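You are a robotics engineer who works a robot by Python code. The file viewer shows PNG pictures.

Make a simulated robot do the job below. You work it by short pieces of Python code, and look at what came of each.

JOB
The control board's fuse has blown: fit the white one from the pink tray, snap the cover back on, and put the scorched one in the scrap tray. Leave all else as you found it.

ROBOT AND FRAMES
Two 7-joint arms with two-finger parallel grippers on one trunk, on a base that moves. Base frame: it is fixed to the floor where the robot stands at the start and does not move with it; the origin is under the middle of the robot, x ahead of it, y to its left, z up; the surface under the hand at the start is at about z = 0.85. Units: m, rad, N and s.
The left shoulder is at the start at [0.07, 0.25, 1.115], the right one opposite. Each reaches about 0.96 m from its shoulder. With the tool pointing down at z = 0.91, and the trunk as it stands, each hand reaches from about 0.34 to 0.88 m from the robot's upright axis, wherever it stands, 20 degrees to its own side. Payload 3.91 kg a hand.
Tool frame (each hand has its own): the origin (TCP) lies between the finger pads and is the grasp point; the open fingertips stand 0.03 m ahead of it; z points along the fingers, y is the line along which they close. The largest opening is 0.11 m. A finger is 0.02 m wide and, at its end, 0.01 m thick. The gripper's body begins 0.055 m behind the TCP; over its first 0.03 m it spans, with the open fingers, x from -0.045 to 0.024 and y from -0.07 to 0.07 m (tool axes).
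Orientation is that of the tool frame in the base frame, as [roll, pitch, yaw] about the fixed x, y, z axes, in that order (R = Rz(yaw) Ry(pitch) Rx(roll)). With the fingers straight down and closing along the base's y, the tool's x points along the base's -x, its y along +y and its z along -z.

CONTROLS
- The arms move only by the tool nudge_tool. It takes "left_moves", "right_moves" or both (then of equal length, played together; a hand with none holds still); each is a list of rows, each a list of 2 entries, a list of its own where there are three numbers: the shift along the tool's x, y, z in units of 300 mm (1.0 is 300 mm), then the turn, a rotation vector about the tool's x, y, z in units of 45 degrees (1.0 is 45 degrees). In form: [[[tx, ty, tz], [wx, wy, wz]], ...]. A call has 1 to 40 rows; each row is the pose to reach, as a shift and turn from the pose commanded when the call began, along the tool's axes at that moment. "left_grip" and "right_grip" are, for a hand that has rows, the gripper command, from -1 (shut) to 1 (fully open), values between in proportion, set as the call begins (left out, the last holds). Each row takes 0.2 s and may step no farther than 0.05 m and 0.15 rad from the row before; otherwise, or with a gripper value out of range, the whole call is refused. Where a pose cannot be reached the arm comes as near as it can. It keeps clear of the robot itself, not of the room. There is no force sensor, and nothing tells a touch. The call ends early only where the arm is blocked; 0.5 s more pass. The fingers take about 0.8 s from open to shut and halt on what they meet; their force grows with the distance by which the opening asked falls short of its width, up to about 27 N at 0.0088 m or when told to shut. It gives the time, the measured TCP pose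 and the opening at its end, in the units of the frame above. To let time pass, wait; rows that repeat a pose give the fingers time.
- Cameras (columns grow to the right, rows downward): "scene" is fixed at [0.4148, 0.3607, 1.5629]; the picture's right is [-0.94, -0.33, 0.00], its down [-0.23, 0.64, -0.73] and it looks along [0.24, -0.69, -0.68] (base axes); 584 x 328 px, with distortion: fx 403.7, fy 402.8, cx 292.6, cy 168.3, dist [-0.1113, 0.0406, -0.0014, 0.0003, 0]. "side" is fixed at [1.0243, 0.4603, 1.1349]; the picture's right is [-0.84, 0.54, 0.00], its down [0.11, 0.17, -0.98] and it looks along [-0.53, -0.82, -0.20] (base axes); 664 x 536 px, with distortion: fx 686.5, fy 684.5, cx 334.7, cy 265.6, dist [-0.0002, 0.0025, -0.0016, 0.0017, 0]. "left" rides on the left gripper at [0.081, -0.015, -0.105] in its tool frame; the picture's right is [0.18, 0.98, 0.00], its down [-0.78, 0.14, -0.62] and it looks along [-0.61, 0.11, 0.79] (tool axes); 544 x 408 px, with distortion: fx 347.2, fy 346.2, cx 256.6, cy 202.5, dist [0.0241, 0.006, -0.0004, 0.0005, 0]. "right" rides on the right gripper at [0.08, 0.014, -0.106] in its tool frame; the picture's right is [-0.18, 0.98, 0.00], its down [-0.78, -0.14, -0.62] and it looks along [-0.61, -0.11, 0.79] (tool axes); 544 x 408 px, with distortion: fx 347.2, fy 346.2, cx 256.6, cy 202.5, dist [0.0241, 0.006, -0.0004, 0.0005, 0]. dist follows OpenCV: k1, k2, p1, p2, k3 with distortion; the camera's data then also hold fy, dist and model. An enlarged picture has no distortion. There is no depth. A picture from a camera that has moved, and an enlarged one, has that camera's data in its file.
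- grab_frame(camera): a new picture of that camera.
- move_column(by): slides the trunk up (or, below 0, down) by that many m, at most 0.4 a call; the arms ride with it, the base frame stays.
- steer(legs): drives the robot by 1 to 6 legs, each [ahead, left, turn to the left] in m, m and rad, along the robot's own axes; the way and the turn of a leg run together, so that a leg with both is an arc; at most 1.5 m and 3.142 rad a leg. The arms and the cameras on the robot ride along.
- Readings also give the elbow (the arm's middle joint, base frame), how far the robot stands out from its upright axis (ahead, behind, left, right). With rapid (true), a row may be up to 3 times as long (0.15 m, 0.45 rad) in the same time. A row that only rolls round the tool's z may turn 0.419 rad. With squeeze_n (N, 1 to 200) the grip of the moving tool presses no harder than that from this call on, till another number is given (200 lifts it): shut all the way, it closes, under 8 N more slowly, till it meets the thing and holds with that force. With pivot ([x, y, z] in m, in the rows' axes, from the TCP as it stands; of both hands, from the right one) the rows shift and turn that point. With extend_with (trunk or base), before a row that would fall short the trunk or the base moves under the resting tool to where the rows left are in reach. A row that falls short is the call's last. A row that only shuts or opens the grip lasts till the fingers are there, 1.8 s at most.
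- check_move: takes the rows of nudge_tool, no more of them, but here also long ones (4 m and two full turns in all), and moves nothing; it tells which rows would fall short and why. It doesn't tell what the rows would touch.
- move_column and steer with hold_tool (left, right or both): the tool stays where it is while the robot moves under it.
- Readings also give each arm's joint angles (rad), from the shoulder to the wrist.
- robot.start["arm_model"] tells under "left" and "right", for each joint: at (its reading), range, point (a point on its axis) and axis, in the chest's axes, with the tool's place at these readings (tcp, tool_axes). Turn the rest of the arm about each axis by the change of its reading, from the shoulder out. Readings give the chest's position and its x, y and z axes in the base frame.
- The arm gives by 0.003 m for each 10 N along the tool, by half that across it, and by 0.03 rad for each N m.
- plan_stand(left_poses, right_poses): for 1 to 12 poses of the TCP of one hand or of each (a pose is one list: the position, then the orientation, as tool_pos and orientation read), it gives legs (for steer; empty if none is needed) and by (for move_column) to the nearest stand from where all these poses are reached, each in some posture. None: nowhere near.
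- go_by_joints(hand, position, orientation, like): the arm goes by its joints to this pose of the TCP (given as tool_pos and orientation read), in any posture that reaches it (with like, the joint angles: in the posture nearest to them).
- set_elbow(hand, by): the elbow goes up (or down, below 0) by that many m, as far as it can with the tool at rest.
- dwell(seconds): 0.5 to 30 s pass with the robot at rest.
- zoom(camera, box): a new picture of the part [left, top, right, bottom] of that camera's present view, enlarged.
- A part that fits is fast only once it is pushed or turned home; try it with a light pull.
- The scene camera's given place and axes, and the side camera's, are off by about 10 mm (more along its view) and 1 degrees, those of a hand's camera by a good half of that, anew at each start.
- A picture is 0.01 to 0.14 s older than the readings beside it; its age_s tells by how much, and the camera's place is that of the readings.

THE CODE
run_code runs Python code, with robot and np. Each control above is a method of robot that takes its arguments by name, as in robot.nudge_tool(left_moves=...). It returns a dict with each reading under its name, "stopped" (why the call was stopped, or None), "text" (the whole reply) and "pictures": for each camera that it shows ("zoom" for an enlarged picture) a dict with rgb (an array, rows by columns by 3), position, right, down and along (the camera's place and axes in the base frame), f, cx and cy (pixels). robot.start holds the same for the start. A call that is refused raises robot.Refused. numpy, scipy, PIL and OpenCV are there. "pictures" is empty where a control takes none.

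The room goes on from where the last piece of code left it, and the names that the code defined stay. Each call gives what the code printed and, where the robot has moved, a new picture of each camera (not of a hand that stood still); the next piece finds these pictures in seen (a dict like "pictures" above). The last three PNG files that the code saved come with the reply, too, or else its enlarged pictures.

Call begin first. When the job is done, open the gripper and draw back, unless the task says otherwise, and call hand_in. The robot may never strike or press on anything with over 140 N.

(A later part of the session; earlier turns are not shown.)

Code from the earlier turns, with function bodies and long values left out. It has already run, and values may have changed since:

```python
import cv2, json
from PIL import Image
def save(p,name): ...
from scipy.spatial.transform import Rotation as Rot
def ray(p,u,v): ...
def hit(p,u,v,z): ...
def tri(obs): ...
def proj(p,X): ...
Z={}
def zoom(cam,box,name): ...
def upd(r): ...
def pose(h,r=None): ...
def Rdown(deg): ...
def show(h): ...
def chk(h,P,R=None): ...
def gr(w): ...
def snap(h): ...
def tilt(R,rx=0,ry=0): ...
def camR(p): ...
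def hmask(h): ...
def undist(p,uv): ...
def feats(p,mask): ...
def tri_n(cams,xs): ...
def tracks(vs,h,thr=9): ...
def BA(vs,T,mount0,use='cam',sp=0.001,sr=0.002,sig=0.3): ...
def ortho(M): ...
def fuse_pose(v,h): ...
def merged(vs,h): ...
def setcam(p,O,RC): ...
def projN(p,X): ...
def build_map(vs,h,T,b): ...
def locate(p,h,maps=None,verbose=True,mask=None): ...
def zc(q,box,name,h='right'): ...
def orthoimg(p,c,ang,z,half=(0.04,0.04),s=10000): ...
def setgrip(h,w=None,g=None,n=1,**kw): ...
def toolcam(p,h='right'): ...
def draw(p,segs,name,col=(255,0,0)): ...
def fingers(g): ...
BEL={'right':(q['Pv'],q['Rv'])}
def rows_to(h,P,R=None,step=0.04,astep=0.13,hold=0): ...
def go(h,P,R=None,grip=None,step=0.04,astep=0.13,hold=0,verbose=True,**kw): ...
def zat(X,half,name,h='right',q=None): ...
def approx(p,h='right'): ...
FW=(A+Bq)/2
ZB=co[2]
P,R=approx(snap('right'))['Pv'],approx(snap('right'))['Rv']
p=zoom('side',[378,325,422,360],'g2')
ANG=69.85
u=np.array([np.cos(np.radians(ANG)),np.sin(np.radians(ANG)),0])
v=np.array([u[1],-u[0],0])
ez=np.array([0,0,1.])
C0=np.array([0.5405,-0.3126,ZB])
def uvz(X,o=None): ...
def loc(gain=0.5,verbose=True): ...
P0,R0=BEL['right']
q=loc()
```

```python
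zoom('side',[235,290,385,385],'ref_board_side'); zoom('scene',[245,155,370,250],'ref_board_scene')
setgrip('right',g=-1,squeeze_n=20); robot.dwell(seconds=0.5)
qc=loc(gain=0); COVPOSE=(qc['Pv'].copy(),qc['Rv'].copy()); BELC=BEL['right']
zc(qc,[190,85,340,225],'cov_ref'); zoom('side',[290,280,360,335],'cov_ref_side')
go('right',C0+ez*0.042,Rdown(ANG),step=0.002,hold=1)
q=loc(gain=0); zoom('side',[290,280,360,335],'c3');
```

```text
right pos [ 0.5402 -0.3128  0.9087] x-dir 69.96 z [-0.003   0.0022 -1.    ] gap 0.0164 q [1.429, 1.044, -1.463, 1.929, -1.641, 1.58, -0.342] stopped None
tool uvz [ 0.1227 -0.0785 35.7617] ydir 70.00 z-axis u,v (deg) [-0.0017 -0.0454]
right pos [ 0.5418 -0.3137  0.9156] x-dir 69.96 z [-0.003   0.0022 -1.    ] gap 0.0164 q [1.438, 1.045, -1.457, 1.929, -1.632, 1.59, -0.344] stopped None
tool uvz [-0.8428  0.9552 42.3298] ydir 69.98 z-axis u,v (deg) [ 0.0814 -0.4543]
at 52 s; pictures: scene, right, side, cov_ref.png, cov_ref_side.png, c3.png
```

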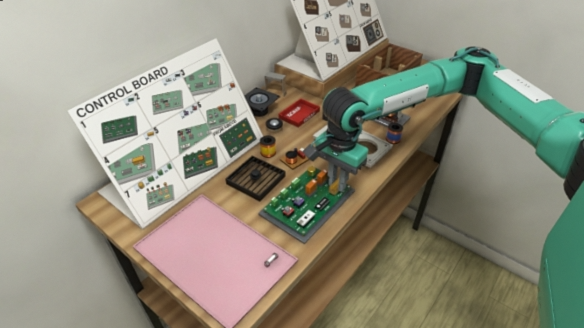

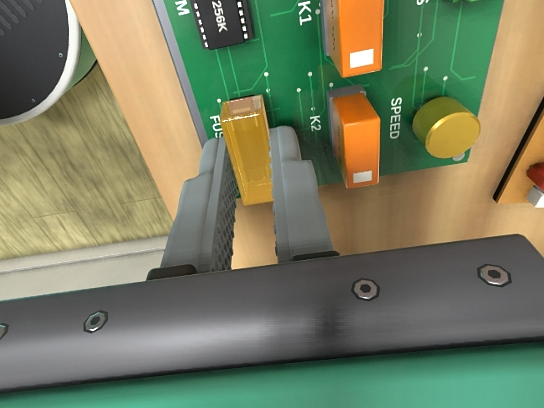

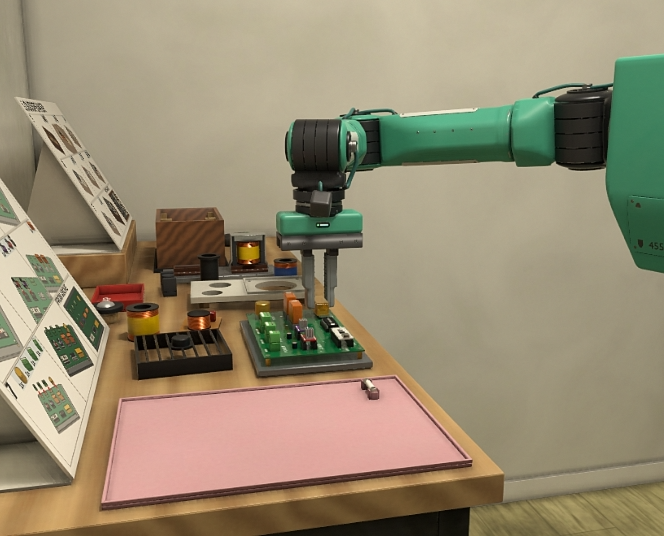

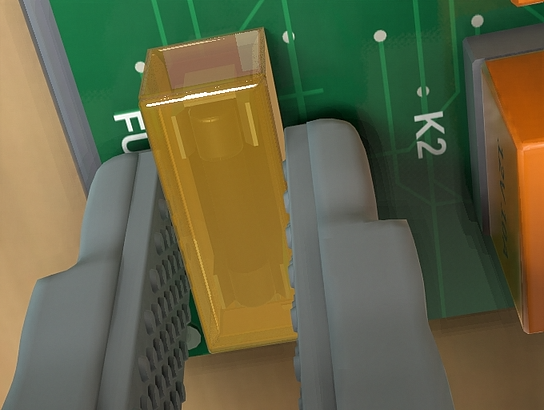

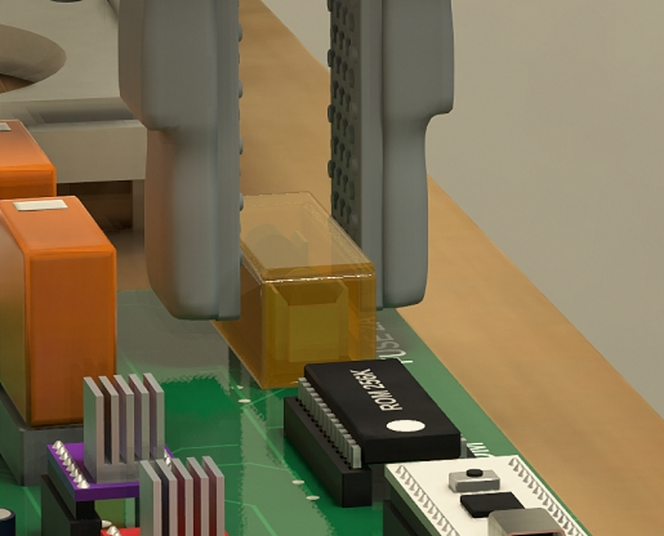

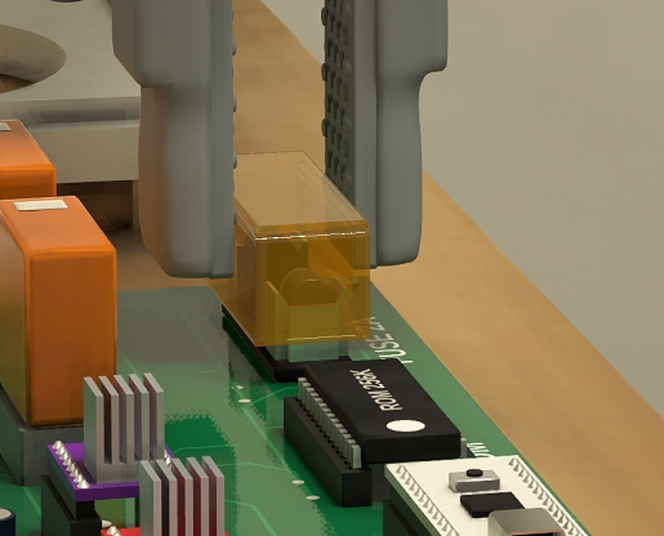

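```python
go('right',C0+ez*0.06,Rdown(ANG),step=0.005)
go('right',C0+ez*0.11,Rdown(ANG))
CP=FW+0.095*v+0.025*u; CP[2]=0.8565
go('right',[CP[0],CP[1],0.98],Rdown(ANG))
go('right',CP+ez*0.042,Rdown(ANG),step=0.025,hold=1)
q=loc(gain=0); zc(q,[190,85,340,225],'c2')
uv=proj(robot.start['pictures']['side'],CP); print(uv)
zoom('side',[uv[0]-45,uv[1]-50,uv[0]+45,uv[1]+22],'c3'); zoom('side',[300,290,345,326],'h_side_old');
```

```text
right pos [ 0.5405 -0.3136  0.9346] x-dir 69.96 z [-0.003   0.0022 -1.    ] gap 0.0164 q [1.463, 1.045, -1.438, 1.932, -1.606, 1.623, -0.34] stopped None
right pos [ 0.5406 -0.3139  0.9841] x-dir 69.96 z [-0.0049  0.0029 -1.    ] gap 0.0164 q [1.55, 1.04, -1.414, 1.923, -1.531, 1.703, -0.337] stopped None
right pos [ 0.7184 -0.0937  0.9813] x-dir 70.07 z [ 0.0035  0.0019 -1.    ] gap 0.0164 q [1.576, 0.321, -1.445, 1.175, -1.62, 1.682, -0.372] stopped None
right pos [ 0.7188 -0.0941  0.8989] x-dir 70.07 z [ 0.0028  0.0001 -1.    ] gap 0.0164 q [1.473, 0.325, -1.489, 1.175, -1.679, 1.576, -0.377] stopped None
too few 0
tool uvz [266.3375  91.8828  26.7173] ydir 70.06 z-axis u,v (deg) [0.0925 0.1029]
[289.4906 411.2938]
at 58 s; pictures: scene, right, side, c2.png, c3.png, h_side_old.png
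```

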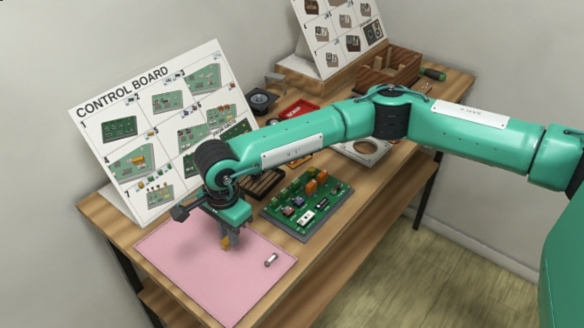

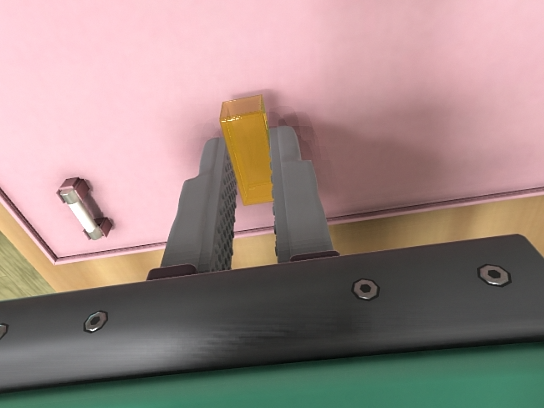

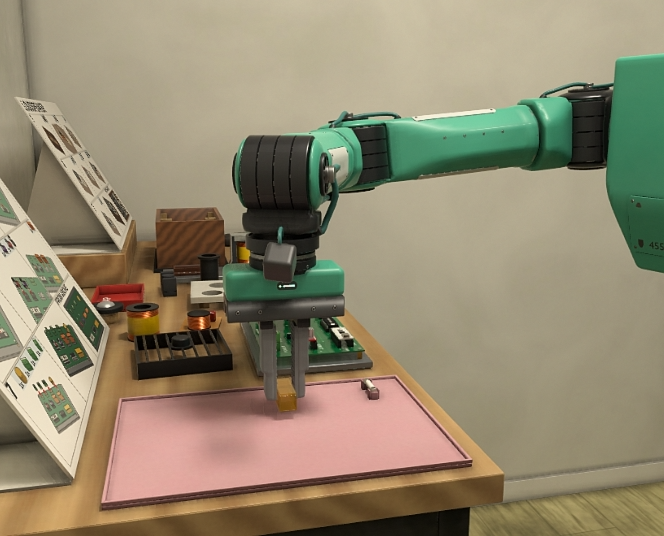

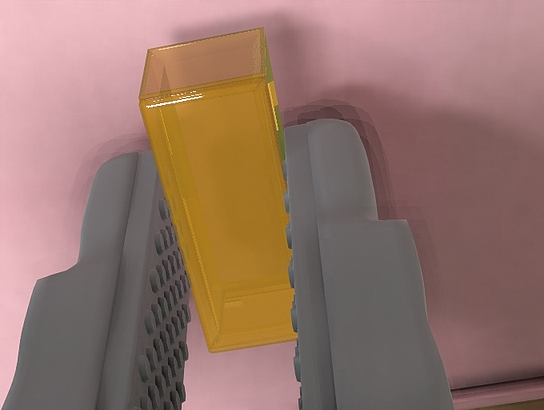

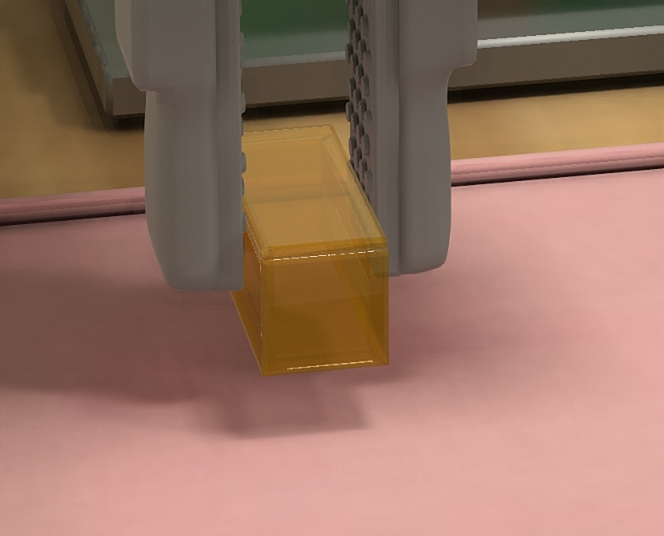

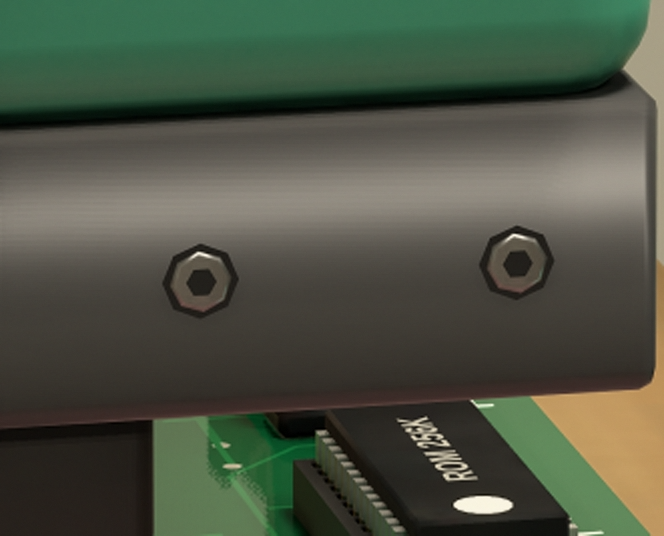

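```python
BOXC=[uv[0]-45,uv[1]-50,uv[0]+45,uv[1]+22]
def covbottom():
    p=robot.zoom(camera='side',box=[int(x) for x in BOXC])['pictures']['zoom']; im=p['rgb'].astype(float)
    col=im[:,300:350].mean(1); s=col[:,2]/col[:,0]
    i=np.where(s[200:]<0.42)[0].max()+200
    return i,p
print(covbottom()[0])
last=None
for zz in [0.039,0.0375,0.036,0.035,0.034,0.033]:
    go('right',CP+ez*zz,Rdown(ANG),hold=1,verbose=False); i,p=covbottom(); print(zz,i,pose('right')[0])
    if last is not None and i-last<3: break
    last=i
save(p,'c3.png')
```

```text
370
0.039 391 [ 0.7185 -0.0939  0.8974]
0.0375 401 [ 0.7187 -0.0916  0.895 ]
0.036 411 [ 0.7194 -0.0933  0.895 ]
0.035 420 [ 0.7188 -0.0931  0.8933]
0.034 426 [ 0.7196 -0.0937  0.8913]
0.033 433 [ 0.7177 -0.0942  0.891 ]
at 62 s; pictures: scene, right, side, c3.png
```

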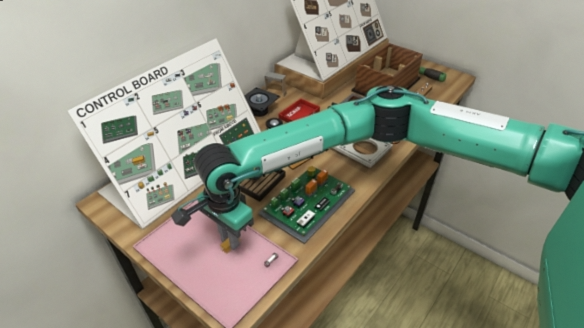

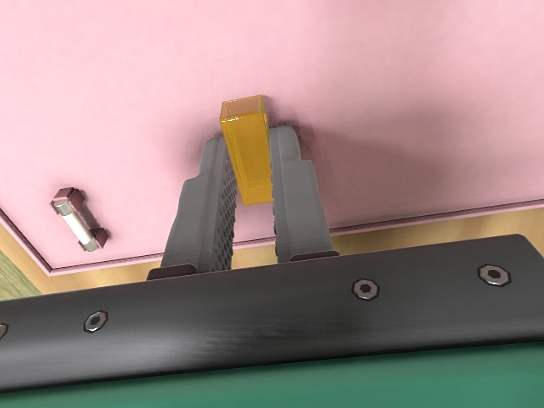

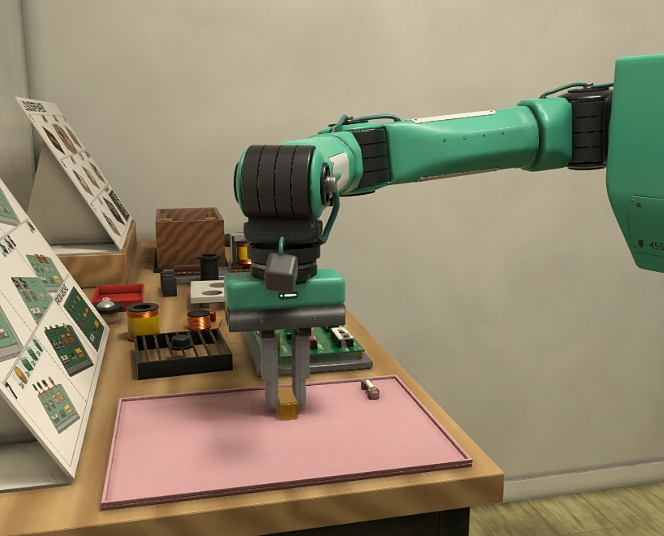

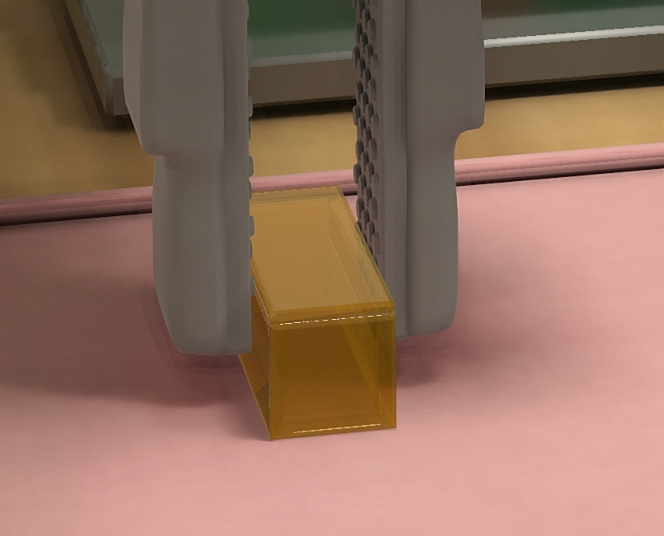

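```python
for zz in [0.032,0.031,0.030]:
    go('right',CP+ez*zz,Rdown(ANG),hold=1,verbose=False); i,p=covbottom(); print(zz,i,pose('right')[0])
    if last is not None and i-last<3: break
    last=i
save(p,'c3.png'); ZT=zz
```

```text
0.032 434 [ 0.7178 -0.0942  0.8909]
at 62 s; pictures: scene, side, c3.png
```

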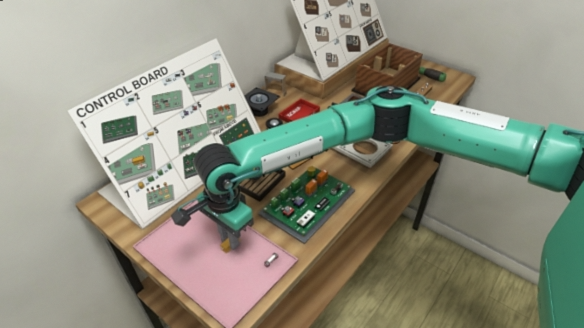

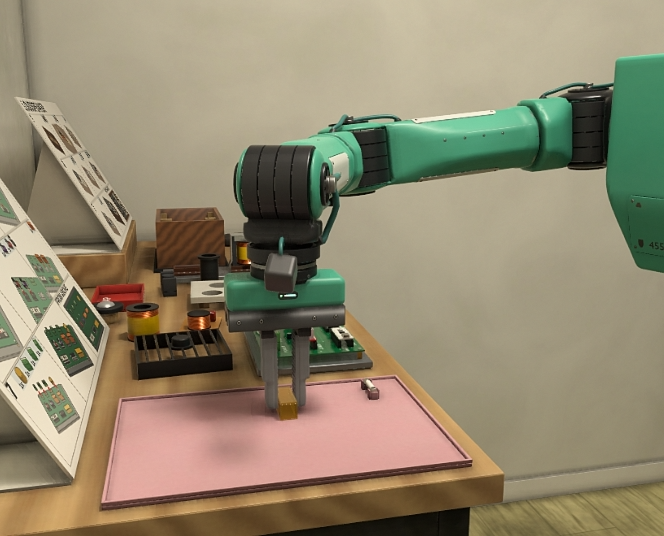

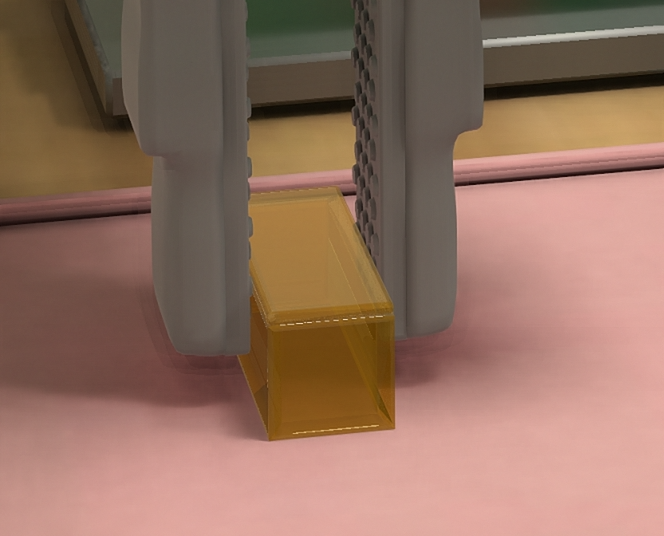

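```python
go('right',CP+ez*0.0327,Rdown(ANG),hold=1)
setgrip('right',0.032)
q=loc(gain=0); zc(q,[190,85,340,225],'cov_tray'); COVTRAY=BEL['right']; qct=q
go('right',CP+ez*0.06,Rdown(ANG),step=0.01)
go('right',[CP[0],CP[1],0.98],Rdown(ANG))
go('right',C0+ez*0.10,Rdown(ANG),grip=gr(0.06))
go('right',C0+ez*0.07+0.0*u,Rdown(ANG),hold=1)
q=loc(); zat(C0+ez*0.008,42,'o1',q=q); zoom('side',[300,290,345,326],'h_side_old');
```

```text
right pos [ 0.7179 -0.0939  0.8909] x-dir 69.96 z [ 0.0031  0.001  -1.    ] gap 0.0164 q [1.463, 0.323, -1.494, 1.173, -1.684, 1.564, -0.375] stopped None
right pos [ 0.7188 -0.0939  0.8897] x-dir 69.96 z [ 0.0006 -0.0002 -1.    ] gap 0.0325 q [1.463, 0.321, -1.494, 1.169, -1.684, 1.566, -0.379] stopped None
too few 1
tool uvz [266.639   91.1729  17.8964] ydir 69.99 z-axis u,v (deg) [-0.0898 -0.0152]
right pos [ 0.7191 -0.092   0.9181] x-dir 69.96 z [ 0.0006 -0.0002 -1.    ] gap 0.0325 q [1.496, 0.323, -1.48, 1.176, -1.665, 1.6, -0.374] stopped None
right pos [ 0.7191 -0.0919  0.982 ] x-dir 69.96 z [ 0.0006 -0.0002 -1.    ] gap 0.0325 q [1.576, 0.319, -1.445, 1.169, -1.618, 1.684, -0.374] stopped None
right pos [ 0.5415 -0.3135  0.9733] x-dir 69.96 z [ 0.0012  0.0017 -1.    ] gap 0.0606 q [1.506, 1.04, -1.398, 1.927, -1.562, 1.688, -0.337] stopped None
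right pos [ 0.5434 -0.3143  0.943 ] x-dir 69.96 z [ 0.0006 -0.0002 -1.    ] gap 0.0606 q [1.457, 1.042, -1.417, 1.927, -1.607, 1.639, -0.342] stopped None
tool uvz [-0.5044  2.0091 69.7062] ydir 69.98 z-axis u,v (deg) [-0.0174 -0.0532]
at 68 s; pictures: scene, right, side, cov_tray.png, o1.png, h_side_old.png
```

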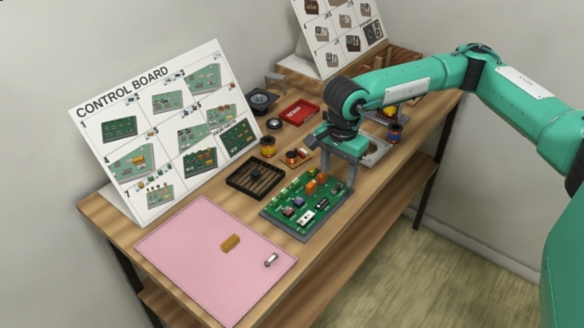

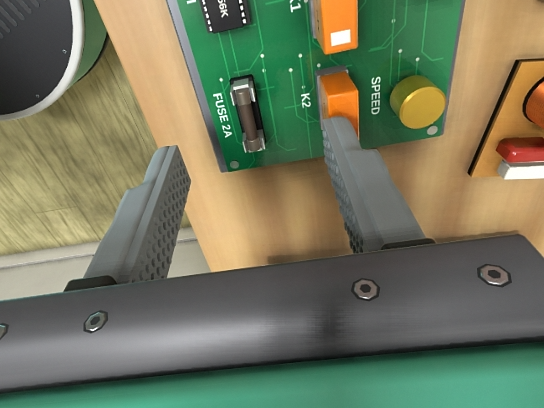

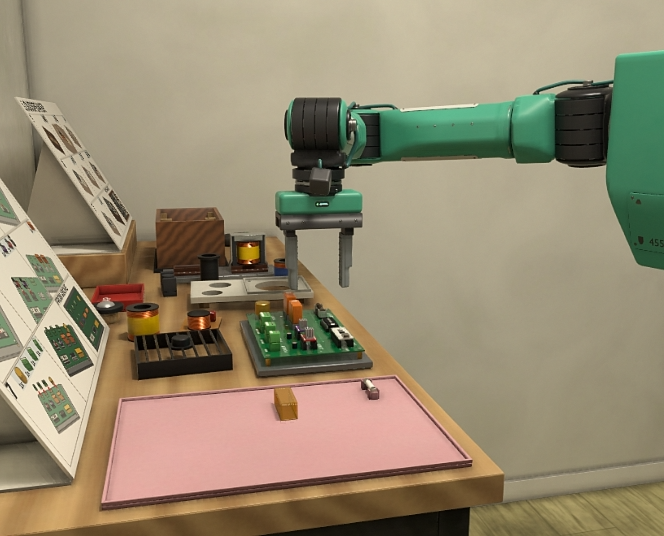

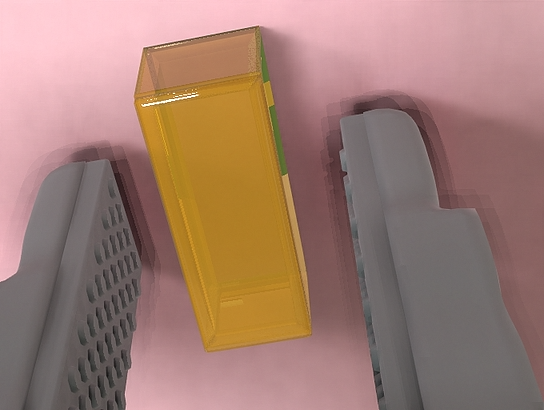

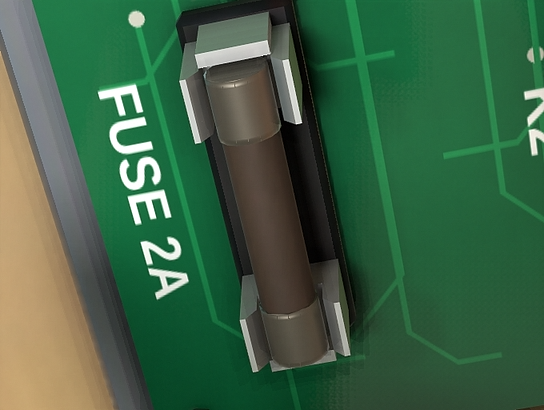

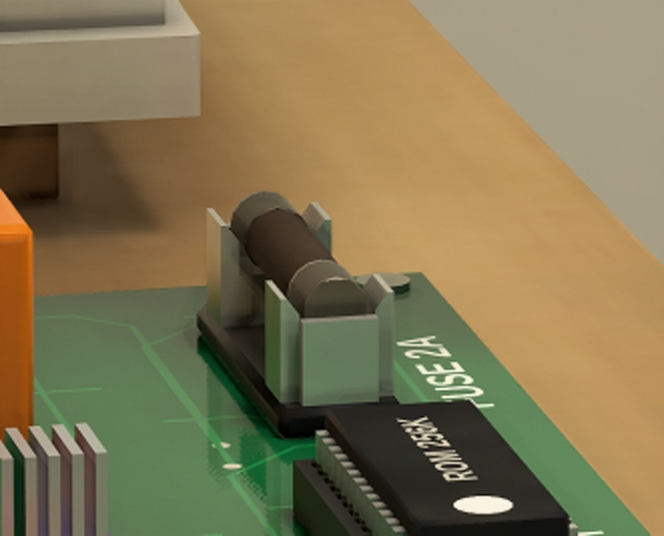

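```python
HC=C0+ez*0.010
go('right',C0+ez*0.085,Rdown(ANG),grip=gr(0.09))
go('right',C0+ez*0.085-0.02*v,Rdown(135),hold=1); q=loc(gain=0.3); zat(HC,40,'o2',q=q)
go('right',C0+ez*0.085+0.02*v,Rdown(15),hold=1); q=loc(gain=0.3); zat(HC,40,'o3',q=q)
TH=35
def Rt(th=TH,ang=None): return tilt(Rdown(ANG if ang is None else ang),0,th)
print(Rt())
go('right',C0+ez*0.085-0.005*u,Rt(),hold=1); q=loc(gain=0.3); zat(HC,40,'o4',q=q);
```

```text
right pos [ 0.5411 -0.3141  0.9582] x-dir 69.96 z [-0.0006  0.0002 -1.    ] gap 0.0903 q [1.478, 1.042, -1.403, 1.93, -1.585, 1.669, -0.339] stopped None
right pos [ 0.522  -0.3057  0.9582] x-dir 134.99 z [-0.0024  0.0047 -1.    ] gap 0.0903 q [1.466, 1.061, -1.395, 1.995, -1.58, 1.667, -1.428] stopped None
tool uvz [ -0.3466 -20.4996  85.7815] ydir 134.93 z-axis u,v (deg) [ 0.1404 -0.209 ]
right pos [ 0.5586 -0.32    0.9581] x-dir 14.84 z [-0.0005  0.0057 -1.    ] gap 0.0903 q [1.47, 1.023, -1.395, 1.868, -1.592, 1.667, 0.581] stopped None
tool uvz [-0.5924 19.7041 85.5553] ydir 14.74 z-axis u,v (deg) [ 0.1832 -0.2235]
[[ 0.2822  0.9388  0.1976]
 [ 0.769  -0.3445  0.5385]
 [ 0.5736  0.     -0.8192]]
right pos [ 0.5388 -0.3167  0.9571] x-dir 69.90 z [ 0.2038  0.5407 -0.8162] gap 0.0903 q [1.236, 1.295, -1.229, 1.97, -1.3, 1.105, -0.637] stopped None
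tool uvz [-4.799  -0.2404 85.2308] ydir 69.72 z-axis u,v (deg) [35.1782  0.2017]
at 77 s; pictures: scene, right, side, o2.png, o3.png, o4.png
```

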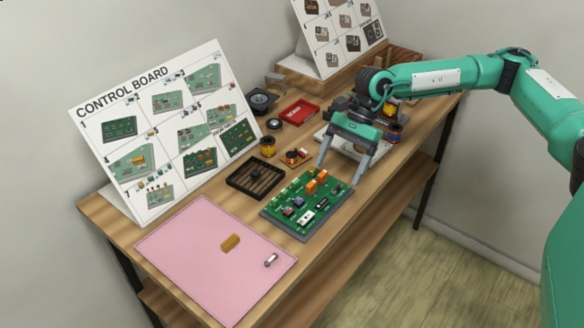

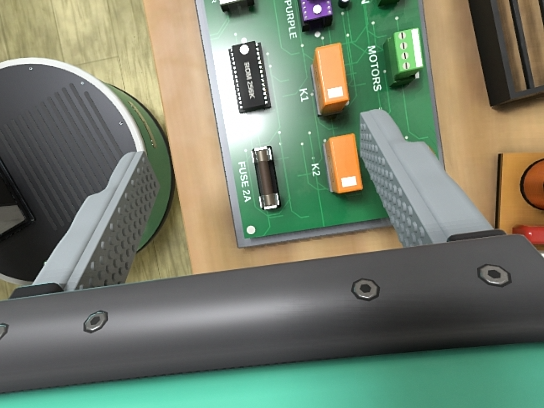

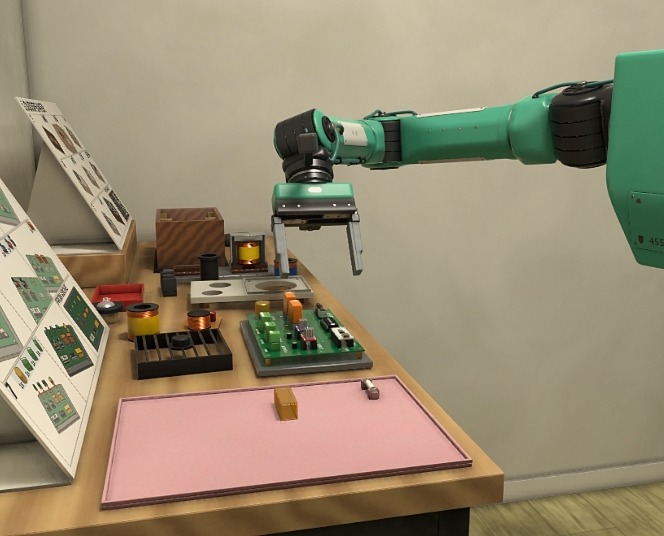

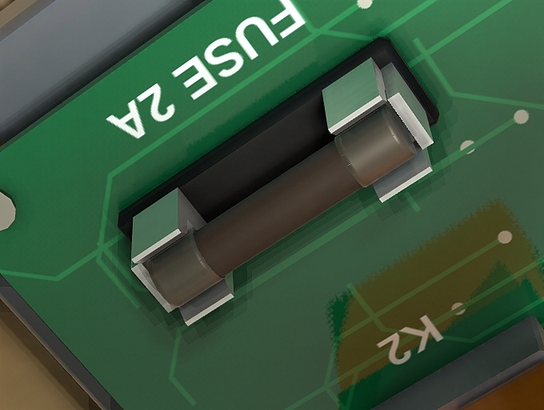

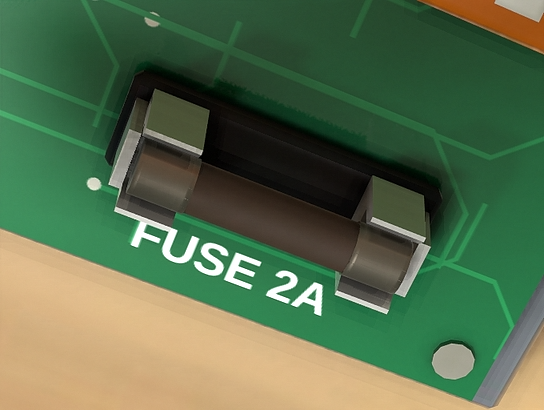

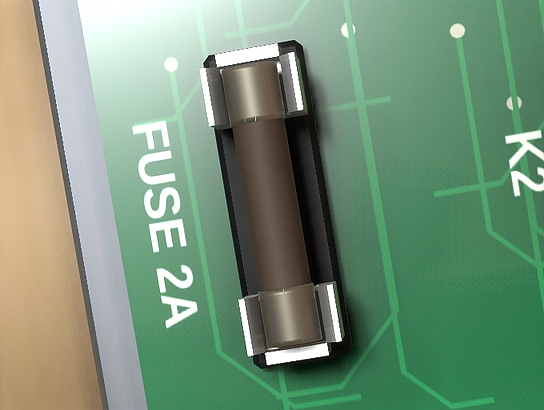

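```python
def T_(obs):
    X,e=tri([(Z[n],a,b_) for n,a,b_ in obs]); print(uvz(X),np.round(np.array(e)*1000,2)); return X
print('clip outer top corners')
T_([('o1',194,143),('o2',329,131),('o3',178,226),('o4',210,127)])
T_([('o1',301,122),('o2',381,202),('o3',202,151),('o4',303,109)])
T_([('o1',241,315),('o2',180,230),('o3',335,292),('o4',238,299)])
T_([('o1',341,302),('o2',233,296),('o3',366,220),('o4',334,281)])
T_([('o1',180,80),('o2',383,97),('o3',116,210),('o4',201,69)])
T_([('o1',351,355),('o2',188,326),('o3',424,238),('o4',342,340)])
print('junctions')
Ja=T_([('o1',249,135),('o2',347,160),('o3',193,189),('o4',259,119)])
Jb=T_([('o1',288,313),('o2',207,255),('o3',352,249),('o4',286,288)])
print(uvz((Ja+Jb)/2))
im=orthoimg(Z['o4'],C0,ANG,ZB+0.0105,(0.012,0.022),20000)
for k in range(-20,21,2):
    cv2.line(im,(0,440-k*20),(20 if k%10 else 40,440-k*20),(255,0,0),1)
cv2.line(im,(240,0),(240,880),(255,0,0),1);cv2.line(im,(0,440),(480,440),(255,0,0),1)
Image.fromarray(im).save('o.png')
```

```text
clip outer top corners
[10.0158 -5.564  12.6516] [0.4  0.52 0.65 0.24]
[10.4712  4.9188 13.3195] [0.12 0.18 0.21 0.17]
[-9.5438 -5.3735 13.2038] [0.34 0.29 0.28 0.33]
[-9.208   5.1943 13.9473] [0.31 0.29 0.44 0.36]
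[16.8338 -5.6563 13.4937] [0.12 0.49 0.35 0.22]
[-15.9449   5.3393  13.5559] [0.11 0.21 0.18 0.18]
junctions
[ 9.7962 -0.5219 11.8335] [0.17 0.34 0.37 0.45]
[-9.4979 -0.2068 12.4682] [0.68 0.55 0.2  0.19]
[ 0.1492 -0.3643 12.1508]
at 77 s; pictures: o.png
```

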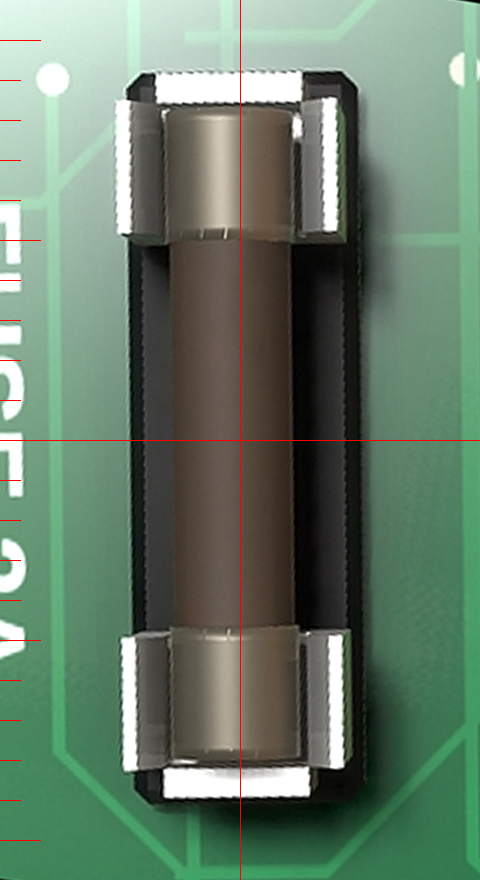

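```python
HF=C0+0.0002*u-0.00025*v+0.0117*ez
FA=70.1
RT=Rt(35,FA); FT=np.array([-0.00505,0,0.0271])
def tcp_for(F,R=None,ft=None):
    R=RT if R is None else R; return np.array(F)-R@(FT if ft is None else ft)
def fpos(q,ft=None): return q['Pv']+q['Rv']@(FT if ft is None else ft)
go('right',tcp_for(HF+0.03*ez),RT,grip=gr(0.018),step=0.02,hold=1)
q=loc(gain=0.7); print('grip point',uvz(fpos(q),HF))
go('right',tcp_for(HF+0.012*ez),RT,step=0.01,hold=1)
q=loc(); print('grip point',uvz(fpos(q),HF))
zat(HF,45,'t1',q=q); zoom('side',[295,280,355,328],'t2'); zoom('scene',[310,160,366,205],'t3');
```

```text
right pos [ 0.5371 -0.3231  0.9389] x-dir 70.13 z [ 0.1967  0.5424 -0.8168] gap 0.062 q [1.199, 1.306, -1.239, 1.962, -1.302, 1.075, -0.677] stopped None
tool uvz [-11.2207   0.9575  66.2291] ydir 70.07 z-axis u,v (deg) [35.2637 -0.2417]
grip point [ 0.1019  1.1024 29.4865]
right pos [ 0.536  -0.323   0.9218] x-dir 70.19 z [ 0.1946  0.5353 -0.8219] gap 0.0183 q [1.189, 1.302, -1.278, 1.958, -1.323, 1.04, -0.688] stopped None
tool uvz [-10.6173  -0.8788  49.1095] ydir 70.09 z-axis u,v (deg) [34.7337 -0.1439]
grip point [ 0.4732 -0.6802 12.2613]
at 81 s; pictures: scene, right, side, t1.png, t2.png, t3.png
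```

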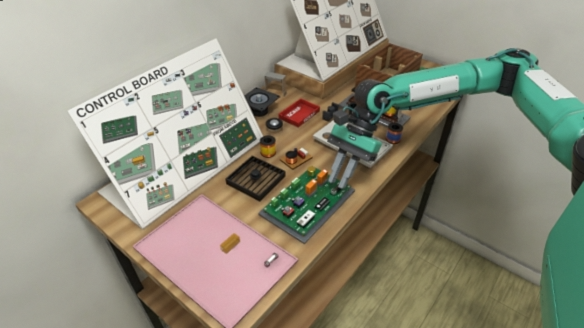

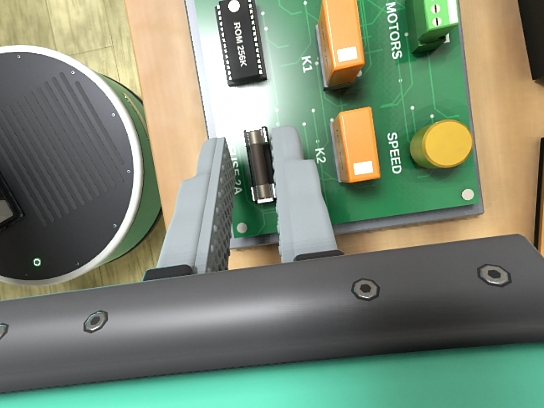

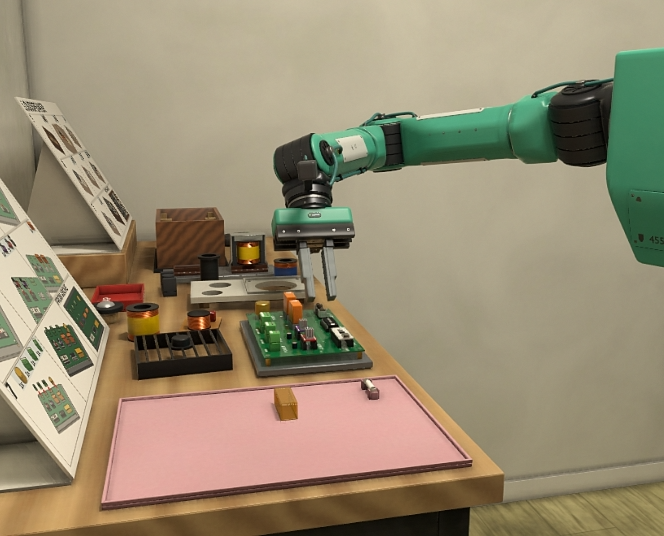

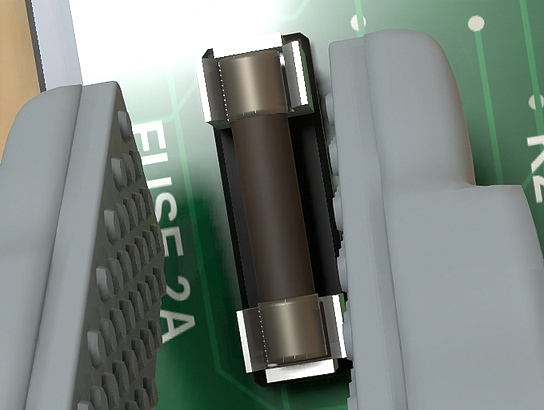

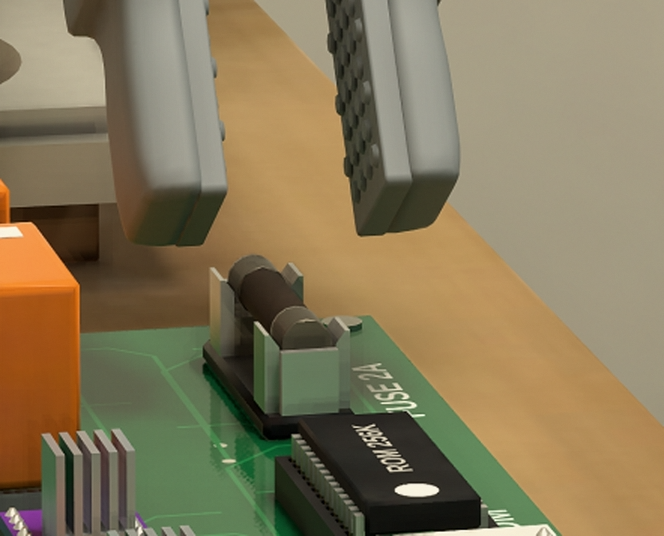

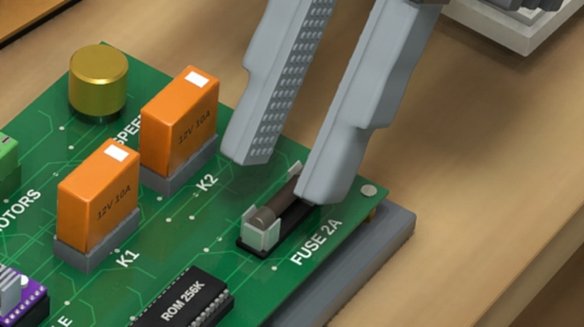

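```python
go('right',tcp_for(HF),RT,step=0.004,hold=1)
q=loc(); print('grip point',uvz(fpos(q),HF))
zat(HF,45,'t1',q=q); zoom('side',[295,280,355,328],'t2'); zoom('scene',[322,172,358,200],'t3');
```

```text
right pos [ 0.5369 -0.3222  0.91  ] x-dir 70.19 z [ 0.1946  0.5353 -0.8219] gap 0.0183 q [1.169, 1.297, -1.285, 1.953, -1.333, 1.019, -0.698] stopped None
tool uvz [-10.3465  -0.7782  37.6037] ydir 70.08 z-axis u,v (deg) [34.7853 -0.1458]
grip point [ 0.7666 -0.581   0.7657]
at 82 s; pictures: scene, right, side, t1.png, t2.png, t3.png
```

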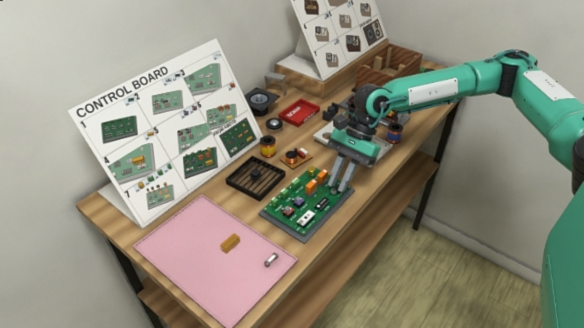

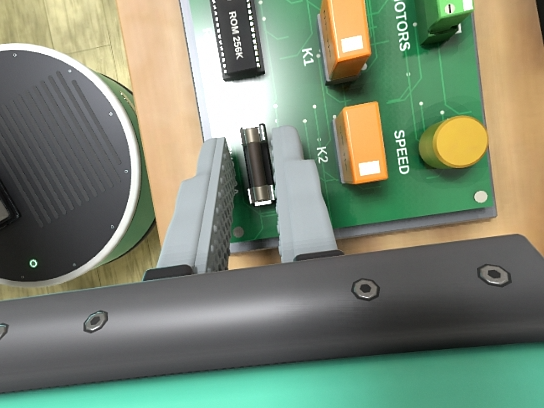

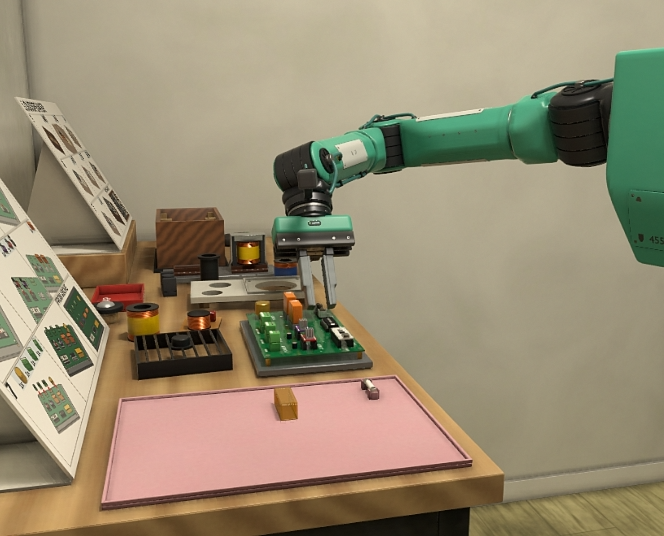

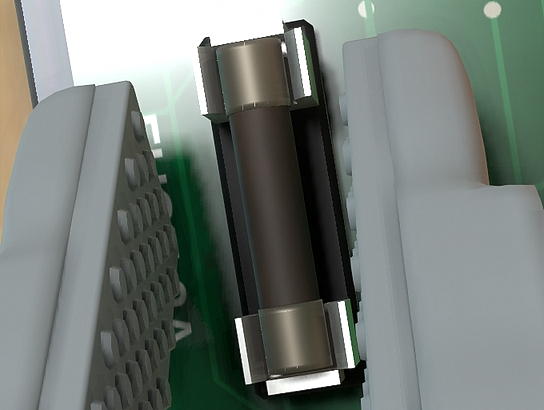

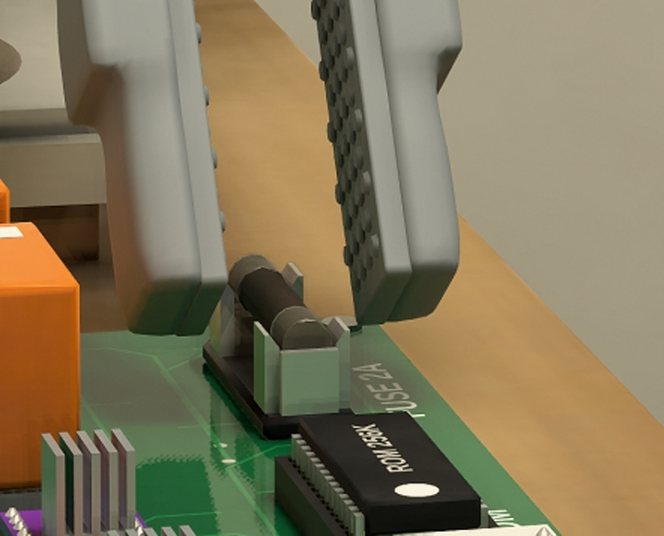

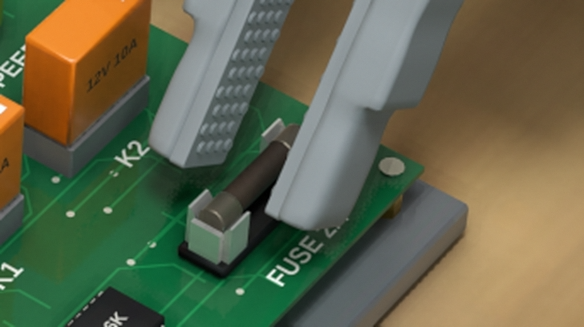

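```python
FT=FT+RT.T@(0.0006*ez)   # fuse sits 0.6 mm higher in the tool
def servo(F,R=None,ft=None,tol=0.3,n=3,step=0.004):
    R=RT if R is None else R; ft=FT if ft is None else ft
    for i in range(n+1):
        q=loc(gain=0,verbose=False); e=np.array(F)-fpos(q,ft); print('  err uvz',-uvz(e,np.zeros(3)),'rot',np.degrees(Rot.from_matrix(q['Rv']@R.T).as_rotvec()))
        if np.abs(e).max()*1000<tol or i==n: break
        P0,R0=BEL['right']; go('right',P0+e*0.9,R0,step=step,hold=1,verbose=False)
    return q
q=servo(HF)
setgrip('right',g=-1,squeeze_n=20); robot.dwell(seconds=0.5)
qo=loc(gain=0); print('grip point',uvz(fpos(qo),HF)); OLDPOSE=(qo['Pv'].copy(),qo['Rv'].copy())
BOXF=[200,115,320,205]
zc(qo,BOXF,'old_ref'); zoom('side',[295,280,355,328],'t2'); zoom('scene',[322,172,358,200],'t3');
```

```text
err uvz [ 0.833  -0.5933  1.2983] rot [-0.2982  0.0607 -0.0352]
  err uvz [ 0.1565 -0.2387  0.3292] rot [-0.0354  0.1386  0.035 ]
  err uvz [-0.2777 -0.1013 -0.8353] rot [-0.2164  0.0168 -0.0316]
  err uvz [-0.1767  0.5318  0.3274] rot [-0.2252  0.1471 -0.038 ]
right pos [ 0.5362 -0.3242  0.9102] x-dir 70.19 z [ 0.198   0.5419 -0.8168] gap 0.005 q [1.164, 1.3, -1.283, 1.95, -1.326, 1.012, -0.71] stopped None
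tool uvz [-11.2229  -0.1141  36.0942] ydir 70.23 z-axis u,v (deg) [35.2149 -0.0792]
grip point [ 0.0762  0.1325 -0.0584]
at 85 s; pictures: scene, right, side, old_ref.png, t2.png, t3.png
```

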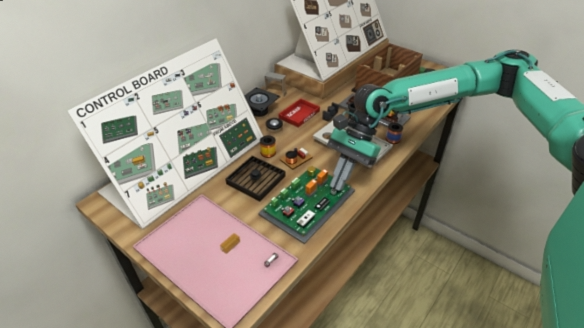

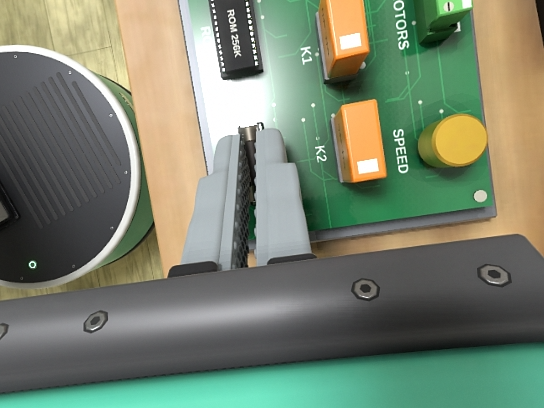

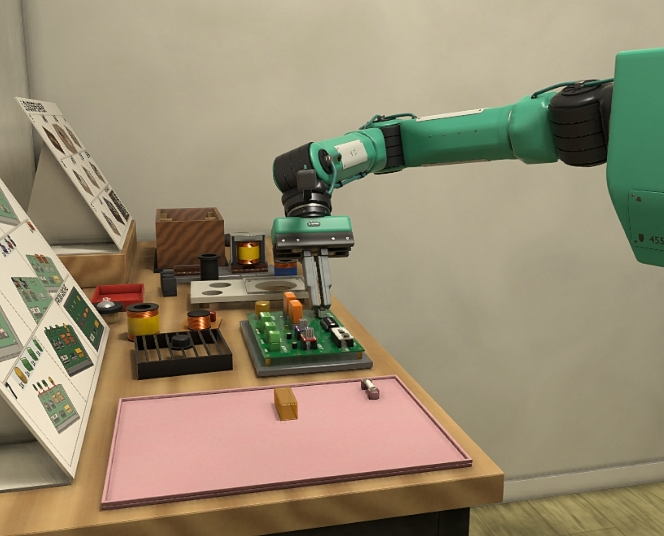

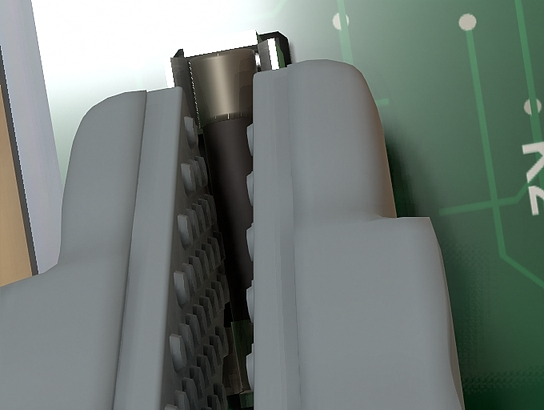

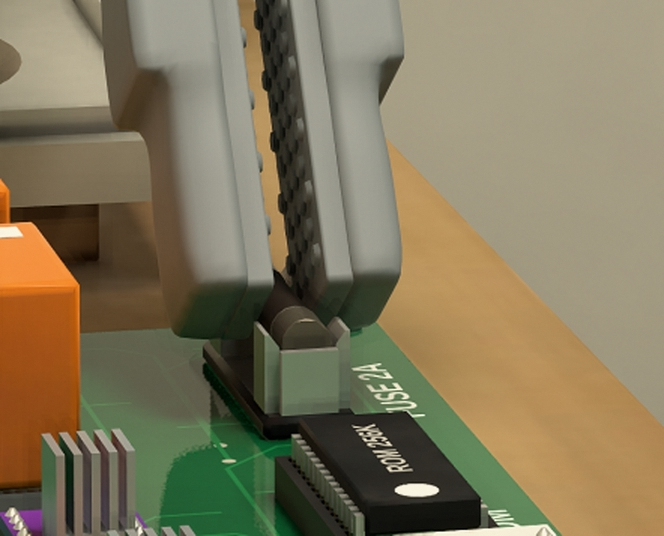

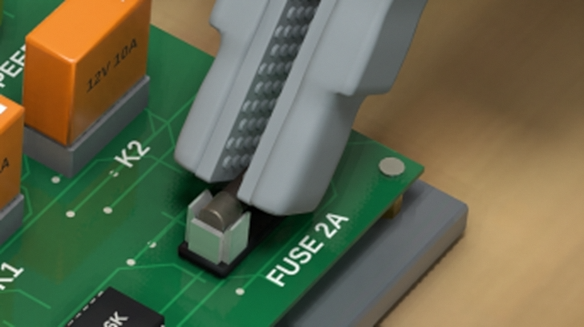

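```python
Z['old_ref_side']=Z['t2']
def rel(d,step=0.002,hold=1,verbose=False):
    P0,R0=BEL['right']; return go('right',P0+np.array(d),R0,step=step,hold=hold,verbose=verbose)
rel(0.009*ez,step=0.0015,verbose=True)
q=loc(gain=0); print('grip point',uvz(fpos(q),HF))
zc(q,BOXF,'t1'); zoom('side',[295,280,355,328],'t2'); zoom('scene',[322,172,358,200],'t3');
```

```text
right pos [ 0.5361 -0.3237  0.9186] x-dir 70.19 z [ 0.1989  0.5416 -0.8168] gap 0.005 q [1.176, 1.304, -1.272, 1.955, -1.319, 1.031, -0.702] stopped None
tool uvz [-12.1385  -0.059   45.9106] ydir 70.14 z-axis u,v (deg) [35.1659 -0.1587]
grip point [-0.8604  0.1371  9.7482]
at 87 s; pictures: scene, right, side, t1.png, t2.png, t3.png
```

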